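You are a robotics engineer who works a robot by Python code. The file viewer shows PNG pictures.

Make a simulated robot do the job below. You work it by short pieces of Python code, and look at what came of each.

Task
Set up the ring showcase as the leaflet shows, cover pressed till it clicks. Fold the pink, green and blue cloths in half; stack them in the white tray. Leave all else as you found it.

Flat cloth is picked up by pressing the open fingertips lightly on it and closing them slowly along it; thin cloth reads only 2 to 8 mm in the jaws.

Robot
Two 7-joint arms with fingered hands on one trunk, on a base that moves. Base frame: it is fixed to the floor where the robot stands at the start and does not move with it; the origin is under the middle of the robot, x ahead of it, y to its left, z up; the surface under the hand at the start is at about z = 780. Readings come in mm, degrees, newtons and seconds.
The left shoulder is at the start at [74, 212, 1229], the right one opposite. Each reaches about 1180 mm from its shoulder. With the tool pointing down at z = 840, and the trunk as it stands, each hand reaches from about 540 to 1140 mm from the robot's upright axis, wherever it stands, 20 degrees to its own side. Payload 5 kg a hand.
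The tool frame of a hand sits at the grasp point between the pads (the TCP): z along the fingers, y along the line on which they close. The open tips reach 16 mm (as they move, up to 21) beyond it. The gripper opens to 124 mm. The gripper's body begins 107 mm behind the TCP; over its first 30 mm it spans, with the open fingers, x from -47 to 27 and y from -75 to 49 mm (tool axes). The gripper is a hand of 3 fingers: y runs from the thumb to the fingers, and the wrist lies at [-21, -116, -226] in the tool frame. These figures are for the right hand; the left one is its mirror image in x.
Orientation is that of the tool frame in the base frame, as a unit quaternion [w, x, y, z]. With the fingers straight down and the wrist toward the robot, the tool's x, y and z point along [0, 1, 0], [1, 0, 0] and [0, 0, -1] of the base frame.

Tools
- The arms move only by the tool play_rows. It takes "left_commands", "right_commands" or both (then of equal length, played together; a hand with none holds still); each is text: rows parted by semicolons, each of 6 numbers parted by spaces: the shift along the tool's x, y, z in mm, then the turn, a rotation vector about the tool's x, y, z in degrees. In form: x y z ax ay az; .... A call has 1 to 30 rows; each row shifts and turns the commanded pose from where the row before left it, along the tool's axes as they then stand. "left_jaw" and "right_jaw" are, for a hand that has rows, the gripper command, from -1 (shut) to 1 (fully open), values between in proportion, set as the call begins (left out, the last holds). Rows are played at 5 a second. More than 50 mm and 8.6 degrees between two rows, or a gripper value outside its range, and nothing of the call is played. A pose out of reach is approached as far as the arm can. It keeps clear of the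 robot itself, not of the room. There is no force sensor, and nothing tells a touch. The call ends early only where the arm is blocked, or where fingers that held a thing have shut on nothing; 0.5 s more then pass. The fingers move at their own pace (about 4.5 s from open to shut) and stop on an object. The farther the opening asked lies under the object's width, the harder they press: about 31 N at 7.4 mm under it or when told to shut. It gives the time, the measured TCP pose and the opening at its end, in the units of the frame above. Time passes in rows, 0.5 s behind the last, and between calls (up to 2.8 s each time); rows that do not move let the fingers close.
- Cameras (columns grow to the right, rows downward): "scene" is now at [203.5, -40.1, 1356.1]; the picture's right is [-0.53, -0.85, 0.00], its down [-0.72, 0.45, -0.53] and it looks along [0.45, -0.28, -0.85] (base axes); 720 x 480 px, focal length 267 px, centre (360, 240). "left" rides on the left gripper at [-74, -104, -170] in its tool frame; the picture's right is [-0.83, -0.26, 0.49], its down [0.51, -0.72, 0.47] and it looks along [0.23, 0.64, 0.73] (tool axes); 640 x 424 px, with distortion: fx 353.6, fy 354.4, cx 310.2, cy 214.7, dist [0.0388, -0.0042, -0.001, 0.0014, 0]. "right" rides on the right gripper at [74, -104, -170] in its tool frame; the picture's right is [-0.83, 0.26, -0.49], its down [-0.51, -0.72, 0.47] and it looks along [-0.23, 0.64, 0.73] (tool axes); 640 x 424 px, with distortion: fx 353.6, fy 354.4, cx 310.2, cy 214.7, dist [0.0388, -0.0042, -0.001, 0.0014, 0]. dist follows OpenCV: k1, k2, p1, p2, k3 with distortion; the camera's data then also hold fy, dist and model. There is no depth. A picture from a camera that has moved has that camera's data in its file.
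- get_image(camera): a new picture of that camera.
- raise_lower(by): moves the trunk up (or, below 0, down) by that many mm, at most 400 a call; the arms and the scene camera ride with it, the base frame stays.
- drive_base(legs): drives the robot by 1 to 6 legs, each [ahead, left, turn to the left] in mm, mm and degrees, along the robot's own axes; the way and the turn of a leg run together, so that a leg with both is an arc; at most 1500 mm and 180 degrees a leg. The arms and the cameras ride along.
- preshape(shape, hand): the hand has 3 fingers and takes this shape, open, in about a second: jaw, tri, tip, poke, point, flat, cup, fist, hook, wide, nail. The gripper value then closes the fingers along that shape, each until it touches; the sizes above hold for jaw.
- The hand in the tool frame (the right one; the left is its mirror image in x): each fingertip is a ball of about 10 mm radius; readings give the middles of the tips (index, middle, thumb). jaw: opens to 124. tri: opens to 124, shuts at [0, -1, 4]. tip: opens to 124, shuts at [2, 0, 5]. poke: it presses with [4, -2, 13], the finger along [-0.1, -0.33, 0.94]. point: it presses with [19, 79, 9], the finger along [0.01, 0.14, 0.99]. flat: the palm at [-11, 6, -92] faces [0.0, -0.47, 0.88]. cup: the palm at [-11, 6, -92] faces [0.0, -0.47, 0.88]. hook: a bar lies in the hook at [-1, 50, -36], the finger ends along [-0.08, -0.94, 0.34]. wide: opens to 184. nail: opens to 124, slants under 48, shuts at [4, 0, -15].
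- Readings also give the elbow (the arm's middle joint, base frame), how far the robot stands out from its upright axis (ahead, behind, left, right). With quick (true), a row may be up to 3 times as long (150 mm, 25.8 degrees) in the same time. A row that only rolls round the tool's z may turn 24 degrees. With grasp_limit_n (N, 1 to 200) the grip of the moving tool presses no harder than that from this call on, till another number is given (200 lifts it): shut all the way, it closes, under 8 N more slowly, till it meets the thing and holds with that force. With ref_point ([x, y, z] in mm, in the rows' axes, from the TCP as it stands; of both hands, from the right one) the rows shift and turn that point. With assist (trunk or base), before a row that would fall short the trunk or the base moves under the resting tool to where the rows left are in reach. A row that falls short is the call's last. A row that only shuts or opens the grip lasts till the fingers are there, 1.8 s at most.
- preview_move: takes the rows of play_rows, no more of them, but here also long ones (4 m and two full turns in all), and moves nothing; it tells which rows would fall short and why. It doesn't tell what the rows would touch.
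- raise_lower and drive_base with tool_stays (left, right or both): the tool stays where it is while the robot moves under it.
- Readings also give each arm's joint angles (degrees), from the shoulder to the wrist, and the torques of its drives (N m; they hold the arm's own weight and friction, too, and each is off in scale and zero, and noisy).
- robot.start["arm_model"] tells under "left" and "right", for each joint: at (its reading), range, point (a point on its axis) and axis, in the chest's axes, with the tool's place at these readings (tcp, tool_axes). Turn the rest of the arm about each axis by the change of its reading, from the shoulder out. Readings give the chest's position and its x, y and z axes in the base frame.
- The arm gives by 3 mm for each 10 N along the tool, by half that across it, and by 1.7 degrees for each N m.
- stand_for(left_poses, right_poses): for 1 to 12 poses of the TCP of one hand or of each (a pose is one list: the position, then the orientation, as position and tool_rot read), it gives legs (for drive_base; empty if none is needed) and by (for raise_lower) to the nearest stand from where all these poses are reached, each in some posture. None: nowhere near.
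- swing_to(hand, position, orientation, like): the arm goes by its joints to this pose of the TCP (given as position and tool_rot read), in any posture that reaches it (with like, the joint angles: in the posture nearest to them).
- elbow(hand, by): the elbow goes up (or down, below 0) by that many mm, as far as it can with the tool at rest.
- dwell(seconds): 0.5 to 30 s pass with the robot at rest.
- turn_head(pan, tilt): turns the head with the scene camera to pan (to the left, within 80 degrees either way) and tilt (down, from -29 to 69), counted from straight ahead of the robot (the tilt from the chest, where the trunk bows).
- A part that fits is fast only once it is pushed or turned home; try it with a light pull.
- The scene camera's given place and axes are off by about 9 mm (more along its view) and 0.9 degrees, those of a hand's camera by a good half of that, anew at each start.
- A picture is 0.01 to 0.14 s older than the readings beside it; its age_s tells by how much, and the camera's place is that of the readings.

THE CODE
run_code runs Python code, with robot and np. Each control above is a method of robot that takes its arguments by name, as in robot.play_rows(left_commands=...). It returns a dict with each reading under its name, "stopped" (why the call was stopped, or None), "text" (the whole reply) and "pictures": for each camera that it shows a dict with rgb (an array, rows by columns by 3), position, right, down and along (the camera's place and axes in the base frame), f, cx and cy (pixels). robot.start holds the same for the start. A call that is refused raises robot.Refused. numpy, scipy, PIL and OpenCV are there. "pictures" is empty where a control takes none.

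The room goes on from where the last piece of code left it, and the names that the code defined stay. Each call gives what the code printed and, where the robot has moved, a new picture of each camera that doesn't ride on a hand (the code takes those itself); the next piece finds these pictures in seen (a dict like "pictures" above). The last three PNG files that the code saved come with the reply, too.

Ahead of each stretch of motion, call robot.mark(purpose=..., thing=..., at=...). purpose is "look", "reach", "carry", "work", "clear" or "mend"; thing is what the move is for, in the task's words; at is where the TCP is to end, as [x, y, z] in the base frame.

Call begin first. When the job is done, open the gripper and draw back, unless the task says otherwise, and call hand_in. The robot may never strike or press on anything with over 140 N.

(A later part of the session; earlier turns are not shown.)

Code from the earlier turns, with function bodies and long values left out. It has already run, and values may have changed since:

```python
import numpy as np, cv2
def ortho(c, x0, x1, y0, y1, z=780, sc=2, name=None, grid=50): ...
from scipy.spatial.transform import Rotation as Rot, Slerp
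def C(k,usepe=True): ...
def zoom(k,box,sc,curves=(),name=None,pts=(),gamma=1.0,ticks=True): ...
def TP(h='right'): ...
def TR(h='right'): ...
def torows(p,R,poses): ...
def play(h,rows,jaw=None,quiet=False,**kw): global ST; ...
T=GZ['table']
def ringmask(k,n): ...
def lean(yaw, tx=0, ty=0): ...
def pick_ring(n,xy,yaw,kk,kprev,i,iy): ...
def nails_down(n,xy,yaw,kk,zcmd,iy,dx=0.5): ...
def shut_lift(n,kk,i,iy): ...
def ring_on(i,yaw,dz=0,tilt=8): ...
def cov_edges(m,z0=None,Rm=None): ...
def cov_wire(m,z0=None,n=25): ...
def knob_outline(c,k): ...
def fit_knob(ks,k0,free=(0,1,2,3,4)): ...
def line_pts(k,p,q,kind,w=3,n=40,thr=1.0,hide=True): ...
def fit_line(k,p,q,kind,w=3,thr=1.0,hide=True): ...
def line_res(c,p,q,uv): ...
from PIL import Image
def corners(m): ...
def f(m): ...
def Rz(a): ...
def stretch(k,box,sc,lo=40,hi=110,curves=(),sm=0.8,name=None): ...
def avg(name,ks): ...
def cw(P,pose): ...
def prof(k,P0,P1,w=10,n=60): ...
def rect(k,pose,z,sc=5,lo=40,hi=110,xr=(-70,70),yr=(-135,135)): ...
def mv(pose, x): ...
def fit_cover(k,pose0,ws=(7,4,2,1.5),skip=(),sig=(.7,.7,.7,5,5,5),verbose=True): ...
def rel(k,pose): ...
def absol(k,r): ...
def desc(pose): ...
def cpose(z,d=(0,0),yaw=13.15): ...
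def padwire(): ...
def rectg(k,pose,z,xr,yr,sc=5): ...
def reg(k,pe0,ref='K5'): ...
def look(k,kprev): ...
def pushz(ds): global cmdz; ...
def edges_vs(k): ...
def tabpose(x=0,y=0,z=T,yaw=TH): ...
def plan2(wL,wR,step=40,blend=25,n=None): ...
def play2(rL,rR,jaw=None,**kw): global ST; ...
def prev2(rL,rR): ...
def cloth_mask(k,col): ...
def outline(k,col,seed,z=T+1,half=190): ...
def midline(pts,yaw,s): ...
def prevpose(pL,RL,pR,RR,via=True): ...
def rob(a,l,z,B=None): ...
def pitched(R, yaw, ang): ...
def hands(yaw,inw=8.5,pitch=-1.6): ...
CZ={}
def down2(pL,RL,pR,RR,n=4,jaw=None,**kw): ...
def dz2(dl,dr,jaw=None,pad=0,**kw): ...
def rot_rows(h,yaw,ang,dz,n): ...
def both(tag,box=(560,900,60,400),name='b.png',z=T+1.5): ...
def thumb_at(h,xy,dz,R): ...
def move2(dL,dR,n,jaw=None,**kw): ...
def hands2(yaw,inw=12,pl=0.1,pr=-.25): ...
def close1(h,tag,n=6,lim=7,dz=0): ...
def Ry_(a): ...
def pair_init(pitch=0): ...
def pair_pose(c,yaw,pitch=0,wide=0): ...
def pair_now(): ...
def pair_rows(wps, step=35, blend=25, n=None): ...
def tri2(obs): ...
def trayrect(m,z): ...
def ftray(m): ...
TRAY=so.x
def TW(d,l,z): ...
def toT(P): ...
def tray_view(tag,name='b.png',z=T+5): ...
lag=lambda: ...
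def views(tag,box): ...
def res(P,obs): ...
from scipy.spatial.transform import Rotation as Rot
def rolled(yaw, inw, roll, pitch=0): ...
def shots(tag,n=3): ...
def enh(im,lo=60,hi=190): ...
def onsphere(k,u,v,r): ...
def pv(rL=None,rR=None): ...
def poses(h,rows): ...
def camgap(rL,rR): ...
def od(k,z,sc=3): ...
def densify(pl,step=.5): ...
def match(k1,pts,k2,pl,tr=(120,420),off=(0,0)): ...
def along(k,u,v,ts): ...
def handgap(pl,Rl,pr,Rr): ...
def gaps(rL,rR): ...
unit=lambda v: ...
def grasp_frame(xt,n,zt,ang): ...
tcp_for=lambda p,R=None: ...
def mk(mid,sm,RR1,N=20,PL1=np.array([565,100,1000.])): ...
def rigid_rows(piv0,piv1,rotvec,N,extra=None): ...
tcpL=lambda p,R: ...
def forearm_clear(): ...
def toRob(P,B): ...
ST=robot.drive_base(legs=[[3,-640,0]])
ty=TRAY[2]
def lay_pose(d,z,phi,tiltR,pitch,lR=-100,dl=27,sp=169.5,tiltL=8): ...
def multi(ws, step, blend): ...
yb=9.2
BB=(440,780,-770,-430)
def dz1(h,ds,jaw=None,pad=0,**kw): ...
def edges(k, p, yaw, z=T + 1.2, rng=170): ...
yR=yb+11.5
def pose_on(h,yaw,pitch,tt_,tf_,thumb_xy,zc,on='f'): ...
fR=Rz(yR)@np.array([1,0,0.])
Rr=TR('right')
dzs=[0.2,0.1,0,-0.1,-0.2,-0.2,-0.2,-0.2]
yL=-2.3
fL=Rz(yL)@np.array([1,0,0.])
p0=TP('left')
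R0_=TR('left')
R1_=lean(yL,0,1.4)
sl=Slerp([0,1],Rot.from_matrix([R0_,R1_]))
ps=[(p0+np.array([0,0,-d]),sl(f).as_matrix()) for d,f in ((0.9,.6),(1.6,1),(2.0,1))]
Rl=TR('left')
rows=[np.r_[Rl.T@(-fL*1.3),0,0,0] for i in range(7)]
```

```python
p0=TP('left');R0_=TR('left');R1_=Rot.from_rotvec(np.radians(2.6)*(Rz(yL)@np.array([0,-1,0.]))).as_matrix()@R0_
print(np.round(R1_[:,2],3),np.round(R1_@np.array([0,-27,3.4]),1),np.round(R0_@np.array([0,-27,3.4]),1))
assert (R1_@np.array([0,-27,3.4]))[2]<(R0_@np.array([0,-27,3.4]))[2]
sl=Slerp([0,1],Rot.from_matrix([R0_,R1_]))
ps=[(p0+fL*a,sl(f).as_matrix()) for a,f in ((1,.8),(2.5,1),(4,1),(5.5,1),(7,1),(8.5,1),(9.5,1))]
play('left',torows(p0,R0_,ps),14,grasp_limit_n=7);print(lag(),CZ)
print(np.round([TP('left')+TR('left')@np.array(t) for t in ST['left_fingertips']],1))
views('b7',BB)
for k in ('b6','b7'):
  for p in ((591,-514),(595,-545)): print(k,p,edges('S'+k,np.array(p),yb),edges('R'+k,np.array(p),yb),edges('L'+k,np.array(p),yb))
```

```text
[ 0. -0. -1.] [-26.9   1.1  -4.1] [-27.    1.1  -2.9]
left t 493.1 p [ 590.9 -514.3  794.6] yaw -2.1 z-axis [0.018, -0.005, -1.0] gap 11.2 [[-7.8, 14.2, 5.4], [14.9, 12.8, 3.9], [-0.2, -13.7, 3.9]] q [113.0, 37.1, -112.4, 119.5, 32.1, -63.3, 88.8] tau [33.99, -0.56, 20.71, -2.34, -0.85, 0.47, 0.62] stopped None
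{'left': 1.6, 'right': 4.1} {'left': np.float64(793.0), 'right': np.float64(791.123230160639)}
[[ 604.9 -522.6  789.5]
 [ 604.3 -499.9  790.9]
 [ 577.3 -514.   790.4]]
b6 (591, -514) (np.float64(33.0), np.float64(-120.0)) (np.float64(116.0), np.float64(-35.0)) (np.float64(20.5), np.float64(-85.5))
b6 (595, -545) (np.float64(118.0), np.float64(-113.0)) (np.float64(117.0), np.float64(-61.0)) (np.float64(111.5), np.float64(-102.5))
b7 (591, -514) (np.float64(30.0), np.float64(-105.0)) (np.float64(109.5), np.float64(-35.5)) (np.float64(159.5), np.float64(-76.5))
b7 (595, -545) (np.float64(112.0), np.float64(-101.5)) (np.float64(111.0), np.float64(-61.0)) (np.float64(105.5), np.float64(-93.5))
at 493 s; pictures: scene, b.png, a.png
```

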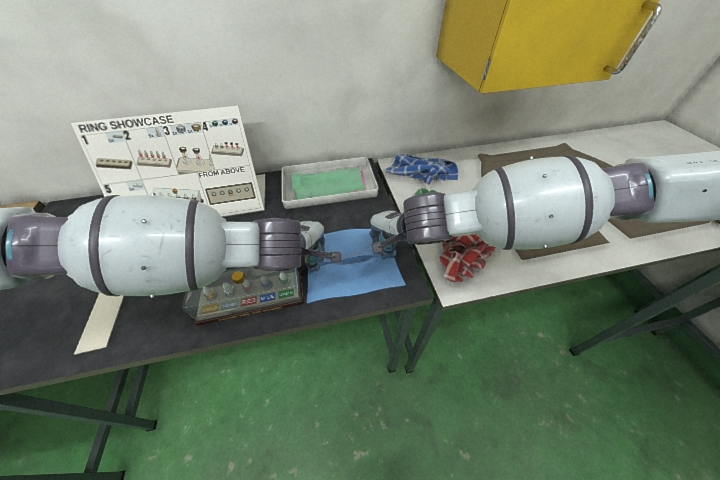

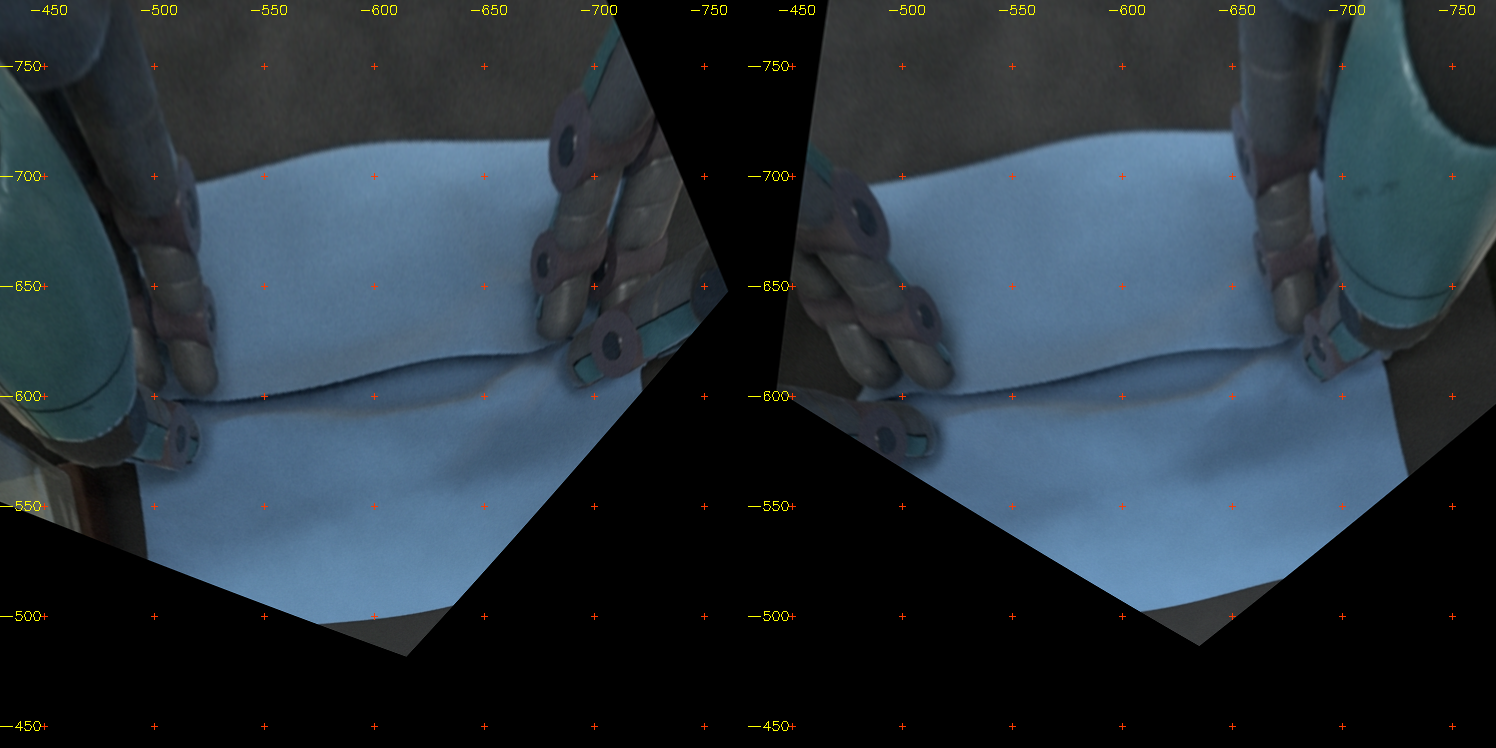

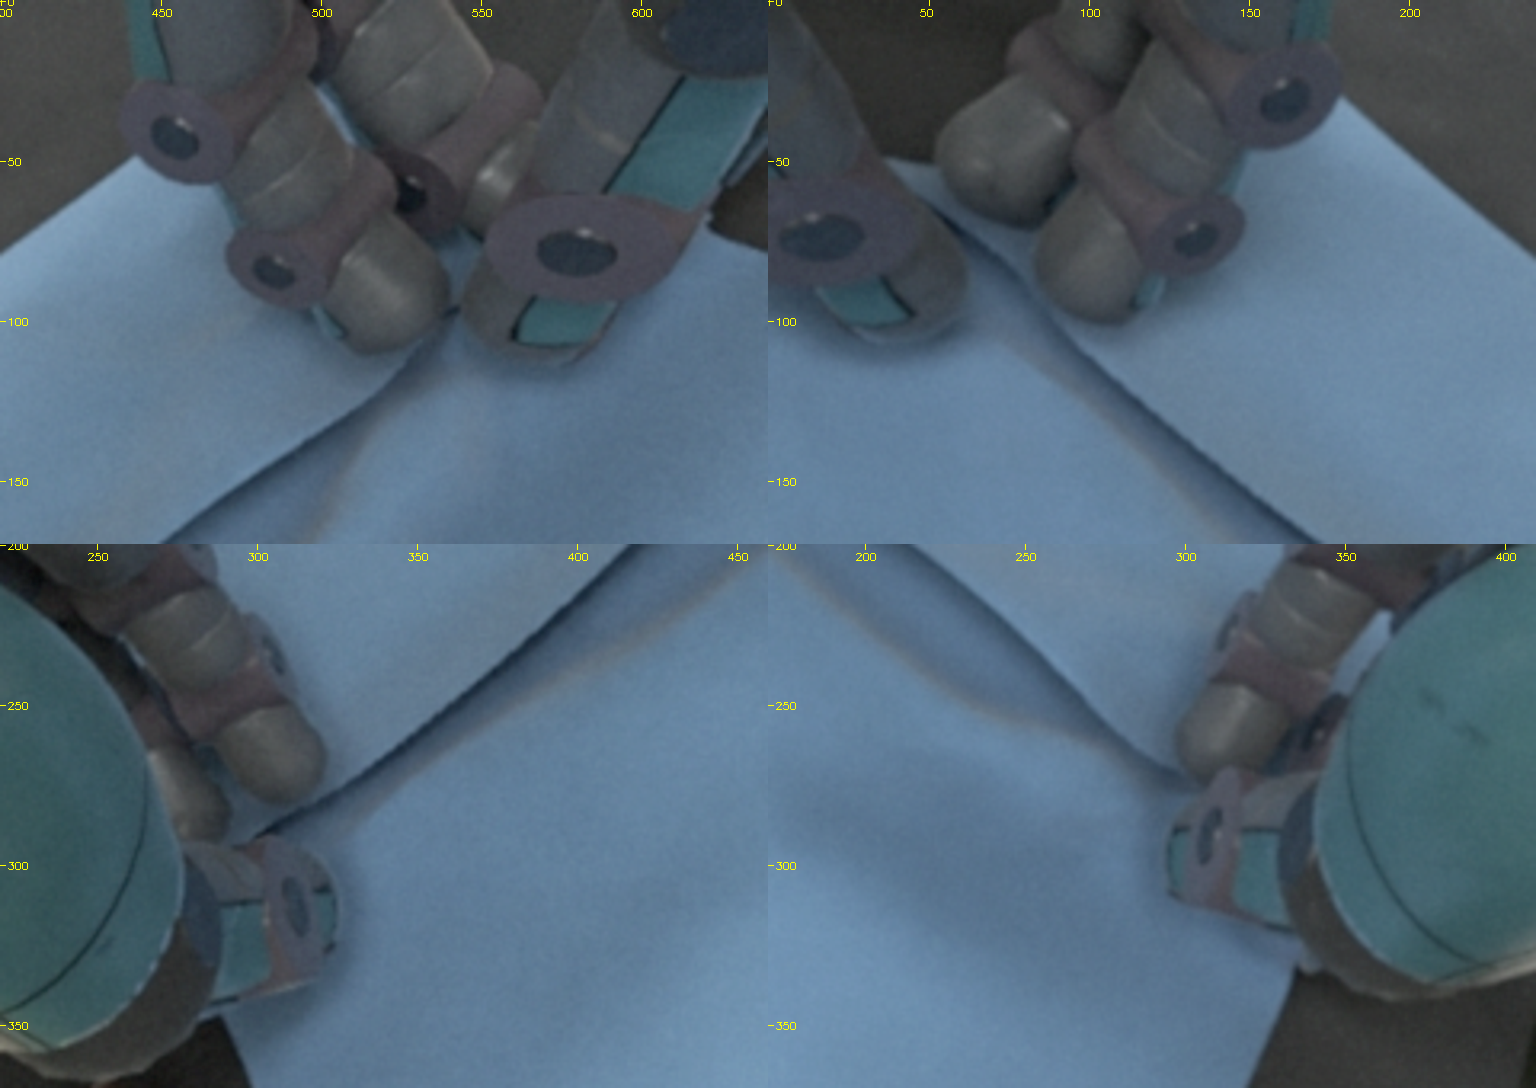

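```python
robot.mark(purpose='mend',thing='blue cloth',at=[619,-692,793])
def pitch_rows(h,yaw,dp,shift,dz,fr_p,fr_s):
    # dp>0: fingers go down, thumb up
    p0=TP(h);R0=TR(h);ax=Rz(yaw)@np.array([0,1.,0]);f=Rz(yaw)@np.array([1.,0,0])
    ps=[(p0+f*shift*s+np.array([0,0,dz*a]),Rot.from_rotvec(np.radians(dp*a)*ax).as_matrix()@R0) for a,s in zip(fr_p,fr_s)]
    return torows(p0,R0,ps)
fp=[.5,.9,1,1,1,1,1,1];fs=np.linspace(1/8,1,8)
rL=pitch_rows('left',yL,-0.2,0,-0.6,fp,fs);rR=pitch_rows('right',yR,-3.0,2,-0.1,fp,fs)
play2(rL,rR,(46,44),grasp_limit_n=200);CZ['left']-=0.6;CZ['right']-=0.1;print(lag(),CZ)
def tips(h): return np.array([TP(h)+TR(h)@np.array(t) for t in ST[h+'_fingertips']])
print(np.round(tips('left'),1),np.round(tips('right'),1))
views('b8',BB)
def erep(k):
  for p in ((591,-514),(595,-545),(605,-600),(612,-660),(618,-692)): print(k,p,[tuple(float(v) for v in edges(c+k,np.array(p),yb)) for c in 'SRL'])
erep('b8')
```

```text
left t 495.3 p [ 592.7 -513.5  795.5] yaw -2.1 z-axis [0.025, -0.006, -1.0] gap 45.1 [[-8.0, 33.0, 5.1], [16.5, 31.6, 4.3], [-0.4, -32.0, 3.8]] q [112.9, 37.2, -112.3, 119.4, 31.9, -63.2, 88.8] tau [30.56, -0.53, 18.65, -1.82, -0.05, 0.51, 0.37] stopped None
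right t 495.3 p [ 619.1 -691.5  794.5] yaw 20.7 z-axis [0.022, 0.007, -1.0] gap 42.0 [[8.7, 31.5, 4.5], [-15.6, 32.3, 4.7], [0.2, -29.0, 1.7]] q [106.6, 56.5, -106.1, 124.7, 29.7, -60.5, 80.0] tau [25.6, 2.58, 10.74, 3.92, 0.26, -0.19, -0.07] stopped None
{'left': 3.1, 'right': 3.5} {'left': np.float64(792.4), 'right': np.float64(791.023230160639)}
[[ 625.5 -522.7  791.3]
 [ 625.  -498.2  791.9]
 [ 560.8 -512.7  790.9]] [[ 645.6 -672.2  790.7]
 [ 654.9 -694.7  790.6]
 [ 591.9 -701.5  792.1]]
b8 (591, -514) [(33.0, -106.5), (109.0, -34.5), (43.5, -74.5)]
b8 (595, -545) [(110.5, -103.5), (110.5, -60.0), (104.0, -91.5)]
b8 (605, -600) [(115.0, -108.5), (114.5, -105.5), (109.0, -108.0)]
b8 (612, -660) [(113.0, -108.0), (111.5, -91.5), (107.0, -66.0)]
b8 (618, -692) [(103.0, -114.0), (38.5, -73.0), (102.0, -40.0)]
at 496 s; pictures: scene, b.png, a.png
```

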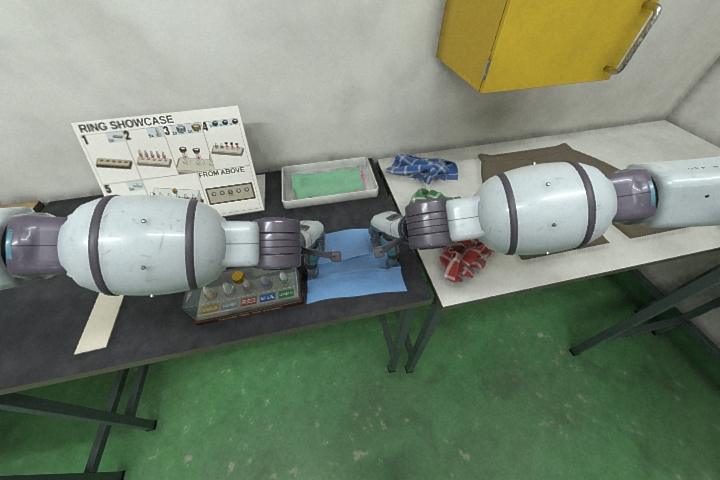

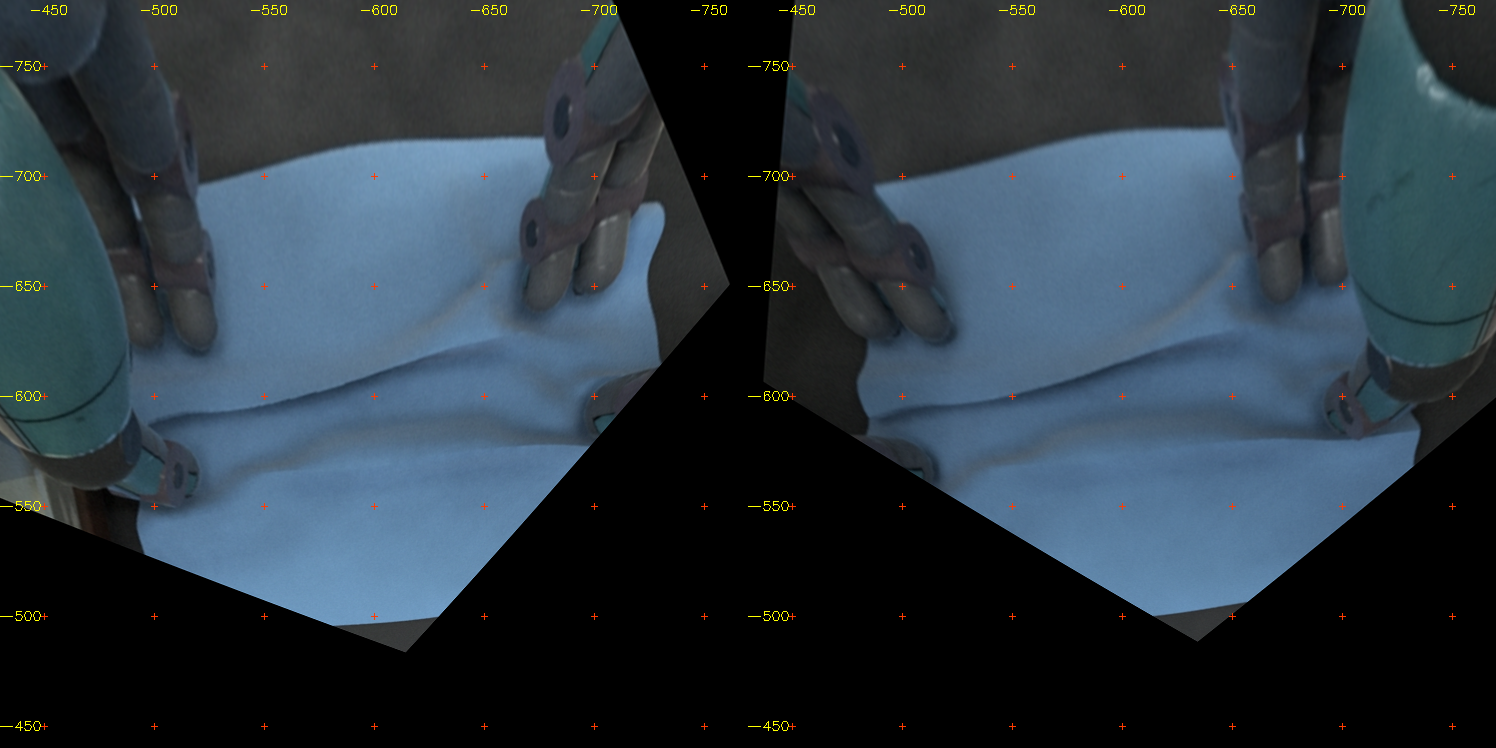

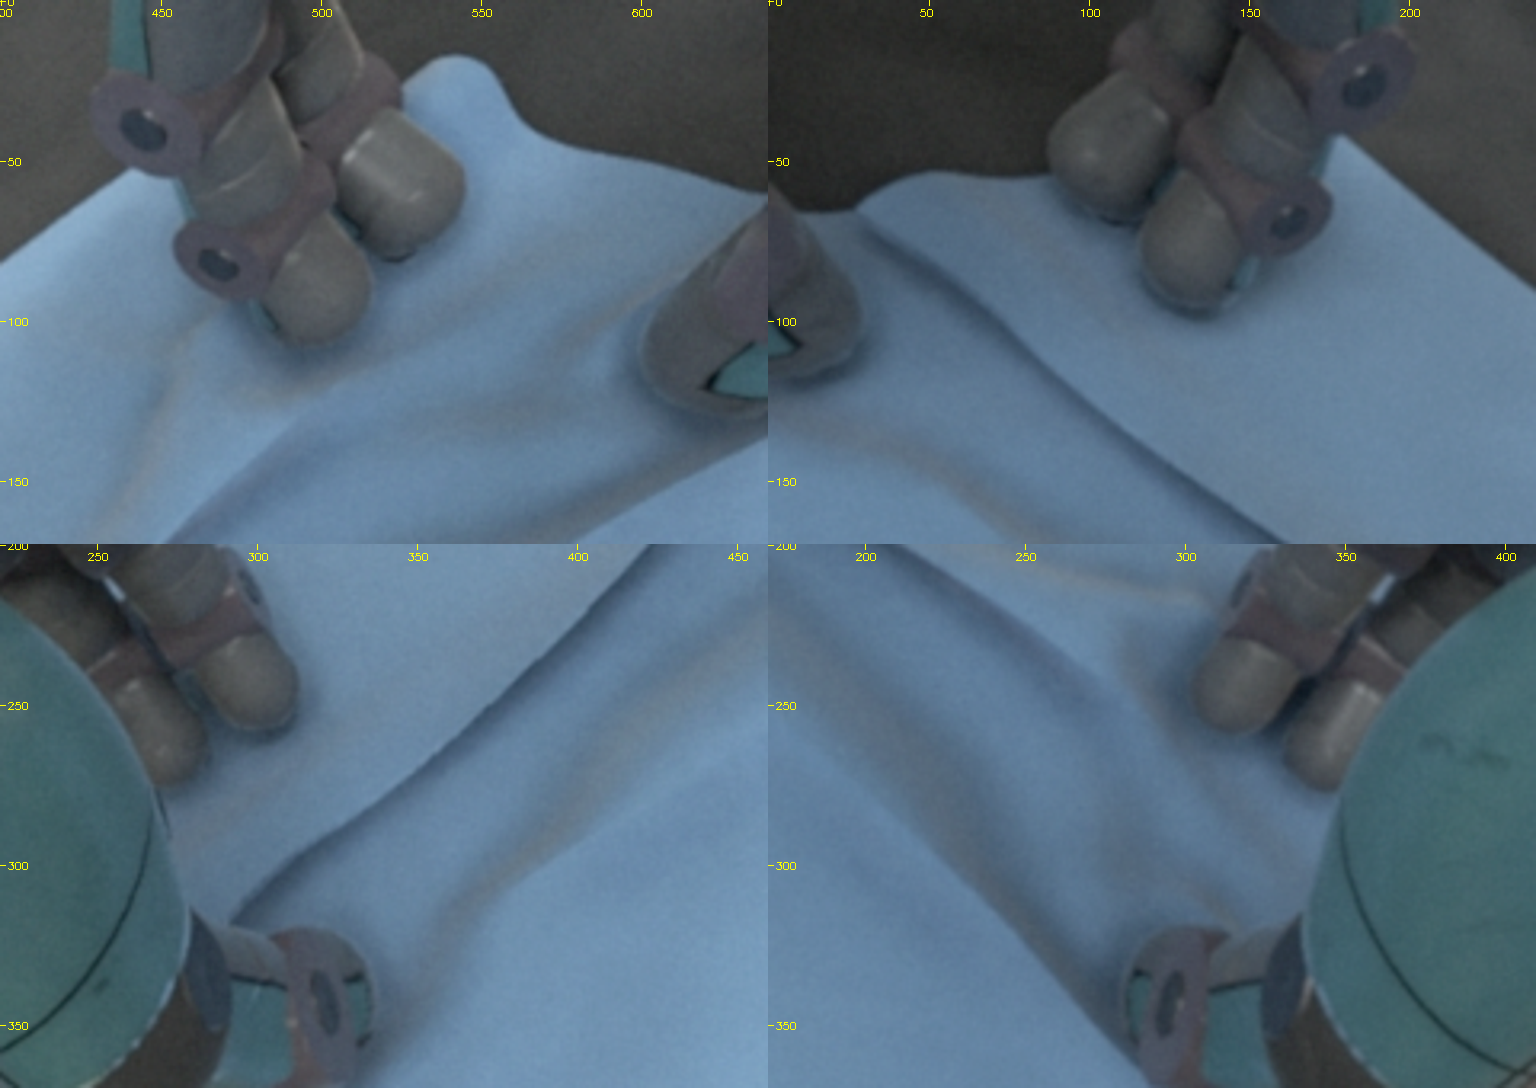

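```python
print(np.round([TW(0,l,T) for l in (-150,-100,0,100,150)],0),TRAY,ty)
shots('b8',3)
ortho(C('Sb8'),440,860,-790,-420,z=T+1.5,sc=2.2,name='a.png')
fb=Rz(yb)@np.array([1,0,0.])
def hp(h,xy,z,pitch): return (np.r_[xy[:2],z],lean(yL if h=='left' else yR,0,pitch))
def cmd(h): return np.r_[TP(h)[:2],CZ[h]],TR(h)
def seq2(L_,R_): return torows(*cmd('left'),L_),torows(*cmd('right'),R_)
l0,r0=TP('left'),TP('right')
l1=l0+fb*58;r1=r0+fb*60
for h,p in (('left',l1),('right',r1)):
    P,R_=hp(h,p,794,3);print(h,np.round([P+R_@np.array(t) for t in ([8*(1 if h=='right' else -1),24,5],[-15.5*(1 if h=='right' else -1),24,5],[0,-25,3])],0))
    print(np.round(toT(P+fb*48+R_@np.array([0,35,0])),0))
```

```text
[[ 864. -685.  779.]
 [ 855. -636.  779.]
 [ 837. -538.  779.]
 [ 819. -439.  779.]
 [ 811. -390.  779.]] [ 926.7 -521.6   10.2   94.   154.4   34.2] 10.22369969965797
left [[ 673. -513.  788.]
 [ 674. -490.  788.]
 [ 625. -503.  792.]]
[-96.  58. 792.]
right [[ 698. -666.  788.]
 [ 706. -688.  788.]
 [ 655. -691.  792.]]
[-100. -108.  792.]
at 496 s; pictures: a.png
```

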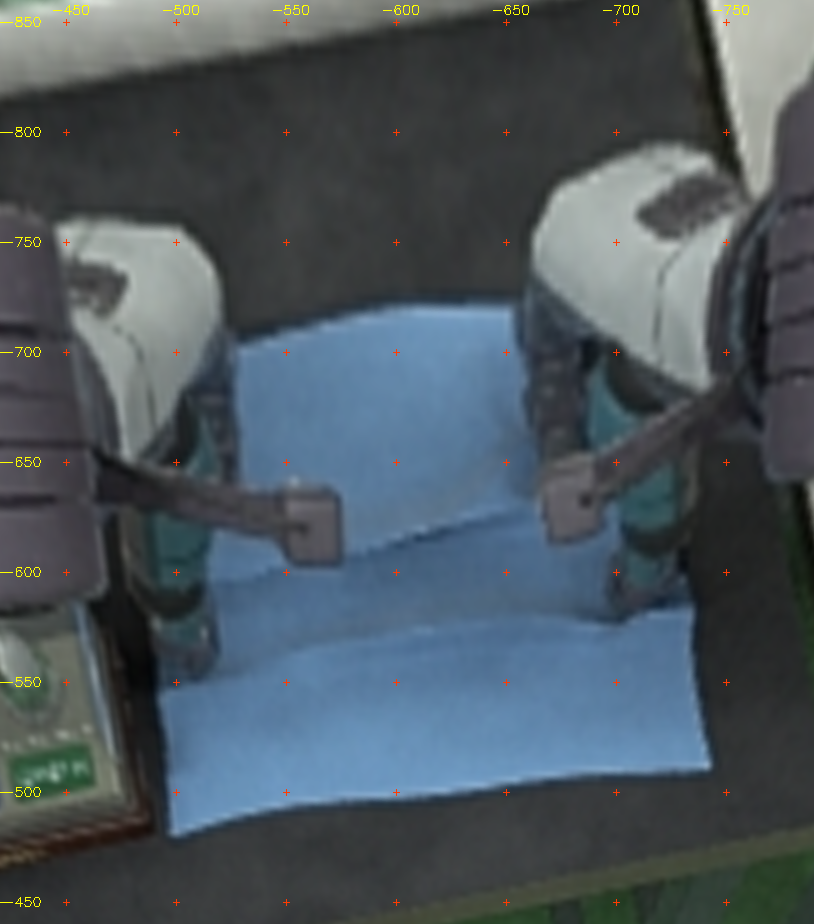

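```python
r1=r0+fb*57
robot.mark(purpose='mend',thing='blue cloth',at=[float(v) for v in (r1+fb*48)[:2]]+[795])
def stroke(h,p0,p1,zc):
    d=p1-p0;W=[(0,zc+6,.0),(0.08,zc+14,.3),(.3,zc+19,.7),(.6,zc+20,1),(.85,zc+16,1),(1,zc+9,1),(1,zc+3.5,1),(1,zc+.5,1),(1,zc-1.5,1)]
    ps=[hp(h,p0+d*f,z,-1.3+4.3*a) for f,z,a in W]
    ps+=[hp(h,p1+fb*s,zc-2,3) for s in (2,7,14,22,30,38,44,48)]
    return ps
rL,rR=seq2(stroke('left',l0,l1,796.0),stroke('right',r0,r1,795.1))
print(pv(rL,rR)[:3],min(gaps(rL,rR)))
play2(rL[:2],rR[:2]) if False else None
play2(rL,rR,None);CZ['left']=794.0;CZ['right']=793.1;print(lag())
print(np.round(tips('left'),1),np.round(tips('right'),1))
BB=(450,800,-770,-430);views('b9',BB)
ortho(C('Sb9'),440,860,-790,-420,z=T+1.5,sc=2.2,name='a.png');erep('b9')
```

```text
['every row is in reach', 'left fingertips at the last pose, as now bent (base frame): [[728.0, -506.0, 788.0], [728.0, -482.0, 788.0], [661.0, -496.0, 792.0]]', 'right fingertips at the last pose, as now bent (base frame): [[748.0, -656.0, 786.0], [756.0, -680.0, 786.0], [689.0, -688.0, 790.0]]'] 25
left t 500.2 p [ 695.3 -497.5  795.8] yaw -2.6 z-axis [-0.051, 0.004, -0.999] gap 46.2 [[-8.2, 34.4, 5.5], [16.1, 33.1, 5.0], [0.2, -34.8, 3.9]] q [115.9, 31.5, -111.9, 102.1, 46.9, -54.0, 75.6] tau [39.27, -1.79, 22.68, -5.27, -0.76, 0.93, 0.56] stopped None
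right t 500.2 p [ 720.2 -675.7  794.6] yaw 20.6 z-axis [-0.046, -0.017, -0.999] gap 43.7 [[8.7, 32.9, 4.7], [-14.9, 30.8, 4.9], [0.2, -33.2, 3.9]] q [110.7, 49.7, -105.7, 108.1, 44.8, -53.9, 68.4] tau [35.15, 1.3, 18.98, 1.34, -1.19, 0.4, 0.39] stopped None
{'left': 1.8, 'right': 1.5}
[[ 729.  -507.2  788.5]
 [ 728.8 -482.9  789.1]
 [ 660.4 -495.7  793.7]] [[ 747.7 -656.1  788.3]
 [ 754.  -678.9  788.2]
 [ 688.9 -687.3  792.3]]
b9 (591, -514) [(123.5, -93.5), (139.5, -128.0), (146.5, -157.0)]
b9 (595, -545) [(153.5, -91.0), (154.5, -135.0), (151.0, -153.5)]
b9 (605, -600) [(157.5, -95.0), (158.0, -148.0), (154.5, -147.0)]
b9 (612, -660) [(153.5, -92.0), (153.5, -153.5), (151.0, -132.0)]
b9 (618, -692) [(130.5, -95.0), (136.0, -157.0), (132.5, -124.5)]
at 500 s; pictures: scene, b.png, a.png
```

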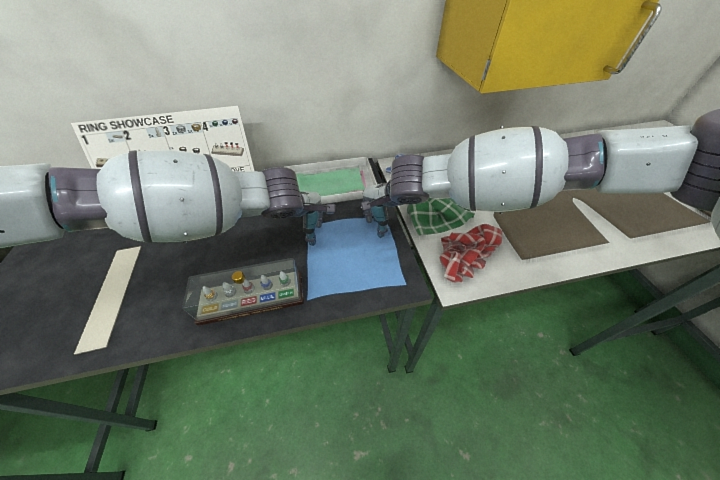

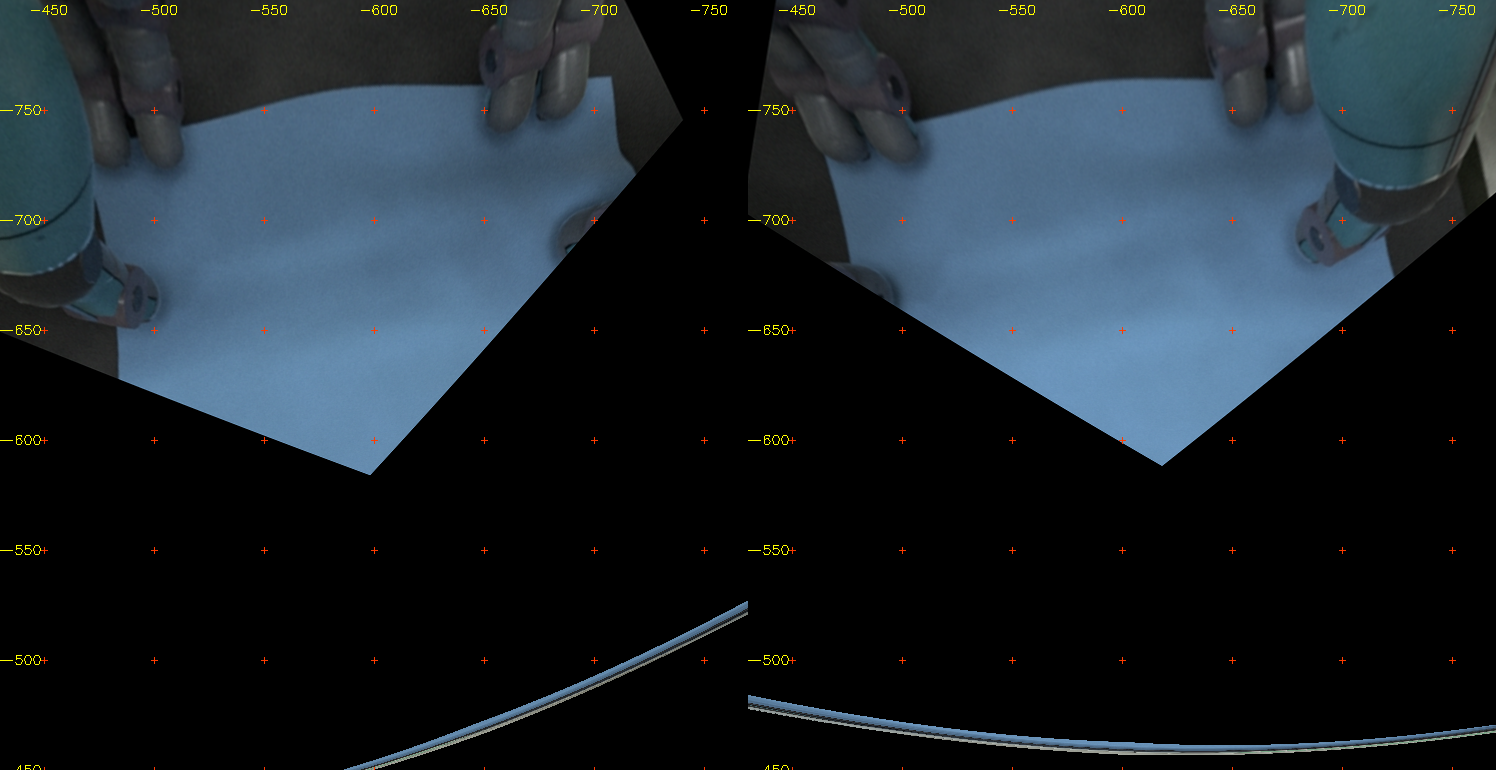

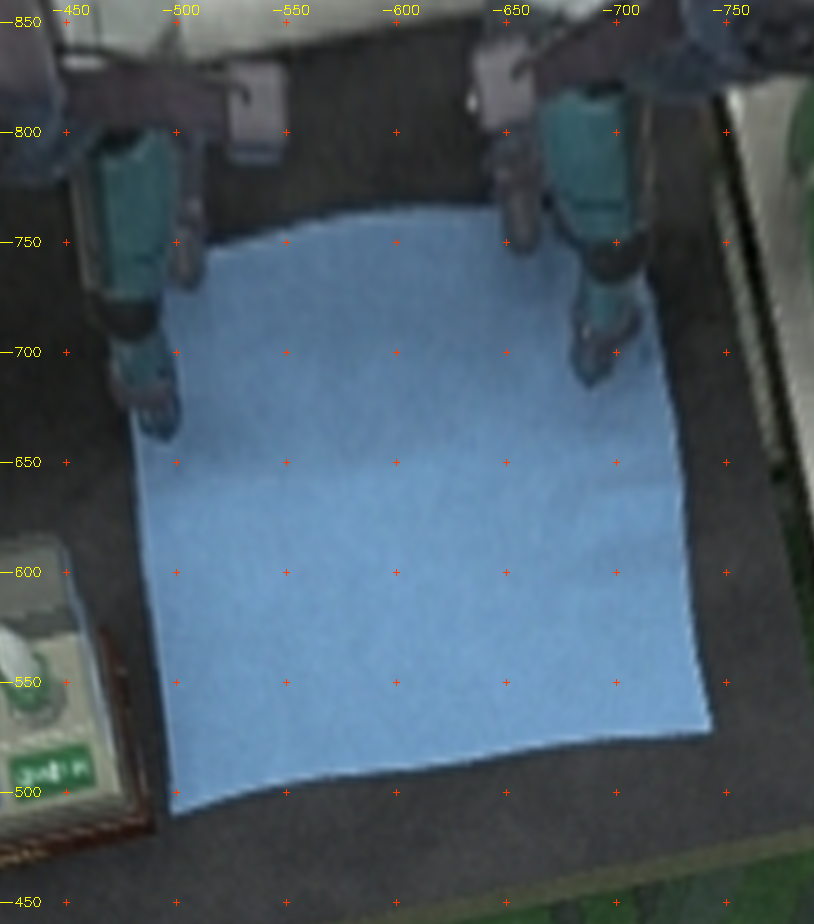

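```python
l0,r0=TP('left'),TP('right');l1=np.array([618.,-513,0]);r1=np.array([646.,-691,0])
robot.mark(purpose='reach',thing='blue cloth',at=[646,-691,794])
def hop(h,p0,p1,zc):
    d=p1-p0;W=[(0,zc+5,.0),(0.05,zc+11,.2),(.25,zc+15,.5),(.52,zc+16,.8),(.8,zc+14,1),(.96,zc+9,1),(1,zc+4,1),(1,zc+1,1),(1,zc-1,1),(1,zc-2,1)]
    return [hp(h,p0+d*f,z,3-3.2*a) for f,z,a in W]
rL,rR=seq2(hop('left',l0,l1,794.7),hop('right',r0,r1,793.8))
print(pv(rL,rR)[:1],min(gaps(rL,rR)))
play2(rL,rR,None);CZ['left']=792.7;CZ['right']=791.8;print(lag())
print(np.round(tips('left'),1),np.round(tips('right'),1))
BB=(480,800,-770,-430);views('c0',BB)
def erep(k):
  for p in ((621,-514),(626,-545),(636,-600),(642,-660),(646,-692)): print(k,p,[tuple(float(v) for v in edges(c+k,np.array(p),8,rng=145)) for c in 'SRL'])
erep('c0')
```

```text
['every row is in reach'] 25
left t 502.5 p [ 618.3 -513.1  794.8] yaw -2.1 z-axis [0.0, 0.0, -1.0] gap 46.2 [[-9.5, 32.9, 5.1], [16.1, 33.1, 5.0], [0.2, -34.8, 3.9]] q [114.1, 35.4, -112.4, 115.2, 35.8, -60.9, 86.3] tau [34.84, -1.26, 20.76, -3.09, -0.81, 0.67, 0.63] stopped None
right t 502.5 p [ 646.5 -691.3  794.1] yaw 20.7 z-axis [-0.001, -0.002, -1.0] gap 44.5 [[8.8, 32.1, 5.8], [-15.0, 31.7, 5.2], [-1.2, -31.7, 4.6]] q [107.7, 55.3, -105.7, 120.4, 34.1, -58.5, 76.5] tau [30.69, 1.61, 15.85, 2.5, -0.78, 0.32, 0.18] stopped None
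{'left': 2.1, 'right': 2.3}
[[ 650.8 -523.8  789.7]
 [ 652.  -498.2  789.8]
 [ 583.5 -511.6  790.9]] [[ 673.4 -671.7  788.2]
 [ 681.4 -694.1  788.9]
 [ 617.3 -703.6  789.6]]
c0 (621, -514) [(45.5, -125.0), (123.5, -37.0), (32.5, -79.0)]
c0 (626, -545) [(127.5, -122.5), (125.0, -63.0), (119.5, -97.0)]
c0 (636, -600) [(130.0, -126.0), (128.0, -110.0), (123.0, -123.5)]
c0 (642, -660) [(127.5, -121.5), (125.5, -95.0), (120.5, -70.5)]
c0 (646, -692) [(23.0, -123.5), (34.5, -75.0), (117.0, -42.0)]
at 503 s; pictures: scene, b.png, a.png
```

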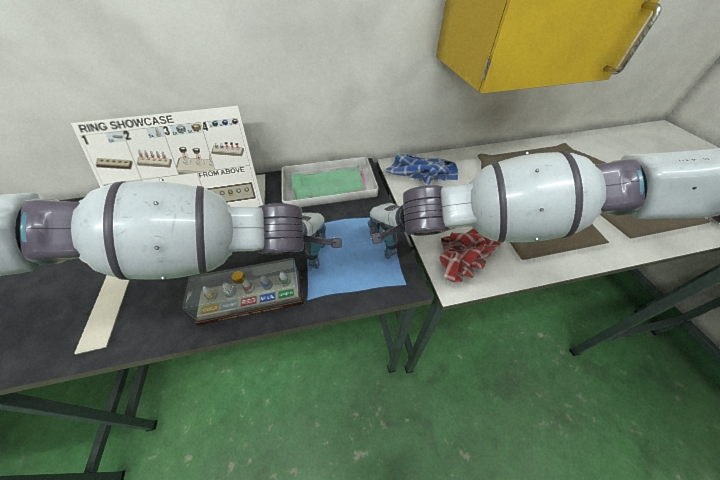

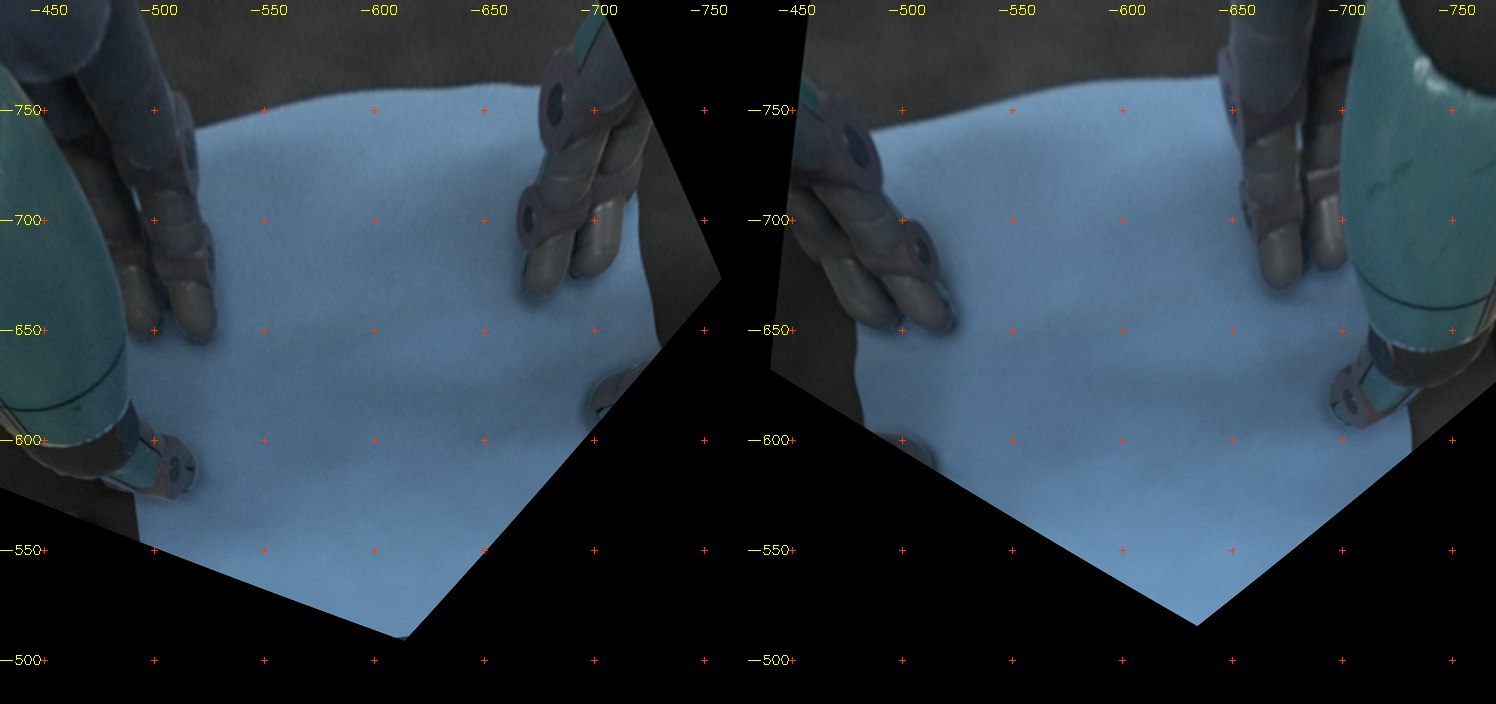

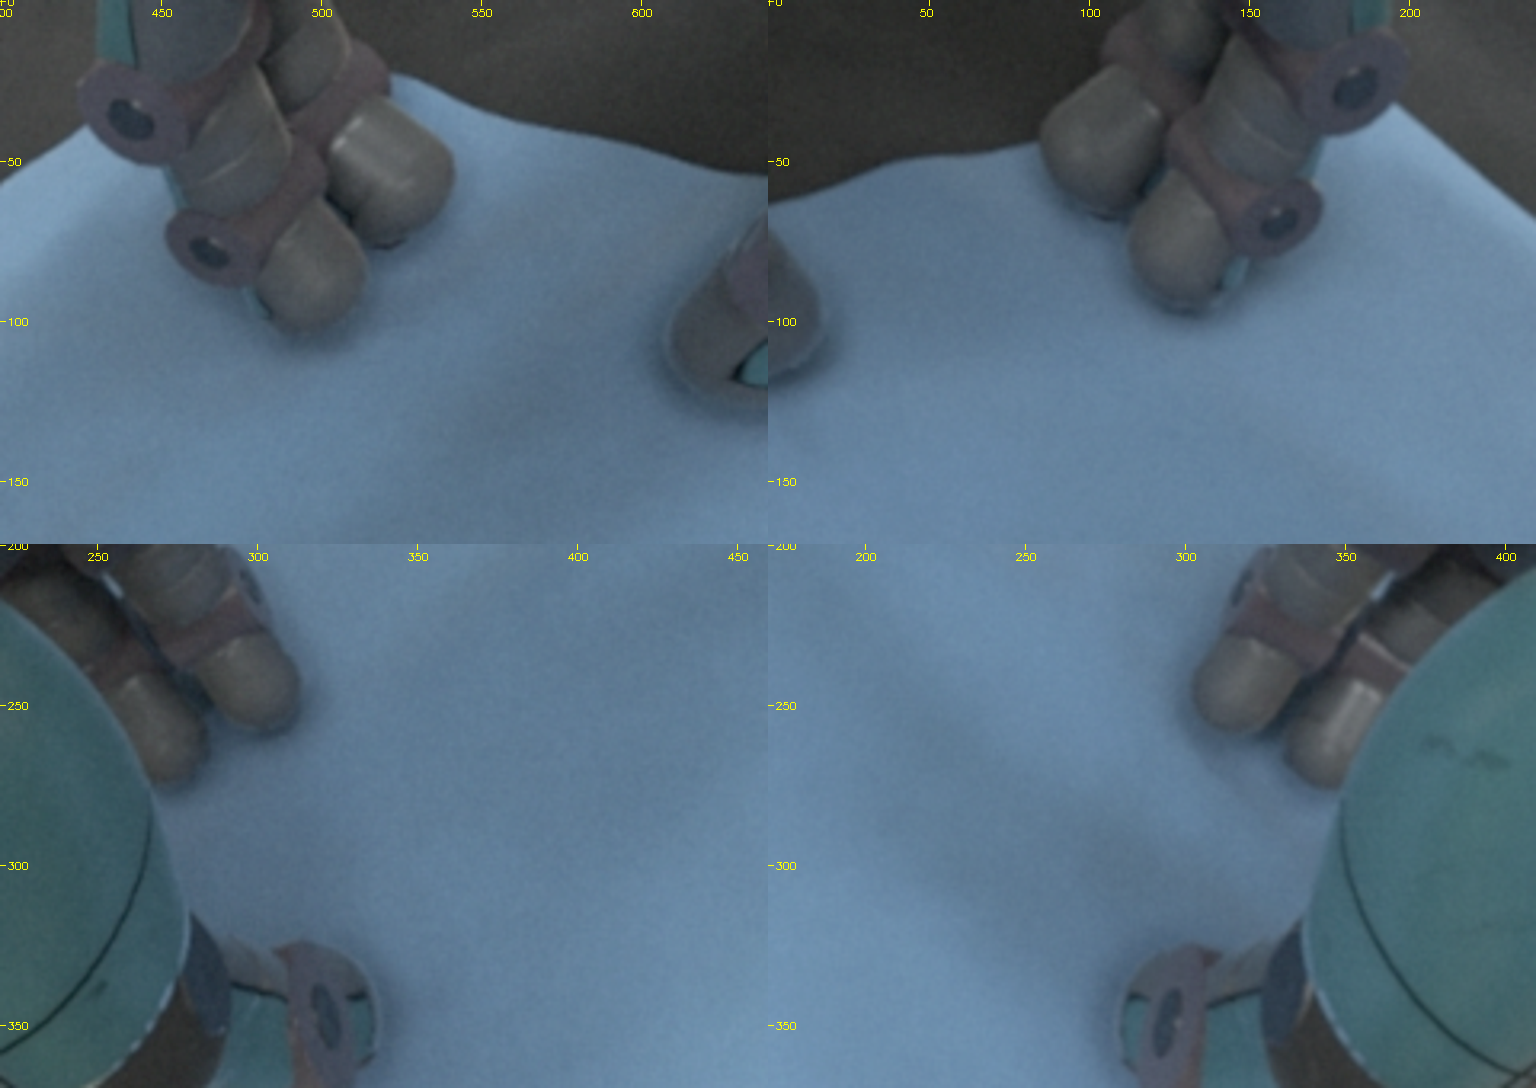

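```python
robot.mark(purpose='work',thing='blue cloth',at=[646,-691,794])
play2([np.zeros(6)]*5,[np.zeros(6)]*5,26,grasp_limit_n=7);print(lag())
print(np.round(tips('left'),1),np.round(tips('right'),1))
views('c1',BB);erep('c1')
```

```text
left t 504.8 p [ 618.8 -512.9  794.4] yaw -2.1 z-axis [0.003, -0.0, -1.0] gap 19.6 [[-8.5, 17.4, 5.4], [15.3, 18.8, 5.9], [-0.3, -19.9, 3.5]] q [114.1, 35.4, -112.4, 115.2, 35.8, -60.9, 86.3] tau [35.04, -0.54, 21.2, -2.63, -0.67, 0.75, 0.46] stopped None
right t 504.8 p [ 647.6 -691.   793.4] yaw 20.6 z-axis [0.004, -0.001, -1.0] gap 22.4 [[7.8, 19.1, 4.0], [-15.4, 19.6, 4.1], [1.4, -19.1, 2.6]] q [107.5, 55.3, -105.6, 120.4, 33.7, -58.4, 76.7] tau [30.58, 2.03, 15.53, 3.08, -0.5, -0.06, 0.11] stopped None
{'left': 1.7, 'right': 1.6}
[[ 635.9 -522.   789. ]
 [ 638.2 -498.3  788.6]
 [ 598.9 -512.5  790.8]] [[ 662.7 -677.   789.5]
 [ 671.4 -698.5  789.4]
 [ 629.2 -696.4  790.7]]
c1 (621, -514) [(45.5, -111.5), (122.0, -36.0), (13.5, -79.0)]
c1 (626, -545) [(124.0, -110.5), (122.5, -62.0), (117.0, -96.5)]
c1 (636, -600) [(125.5, -115.5), (123.5, -109.0), (119.0, -115.0)]
c1 (642, -660) [(122.5, -111.5), (119.5, -94.0), (115.0, -69.5)]
c1 (646, -692) [(101.5, -114.0), (35.0, -74.0), (112.0, -41.0)]
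at 505 s; pictures: scene, b.png, a.png
```

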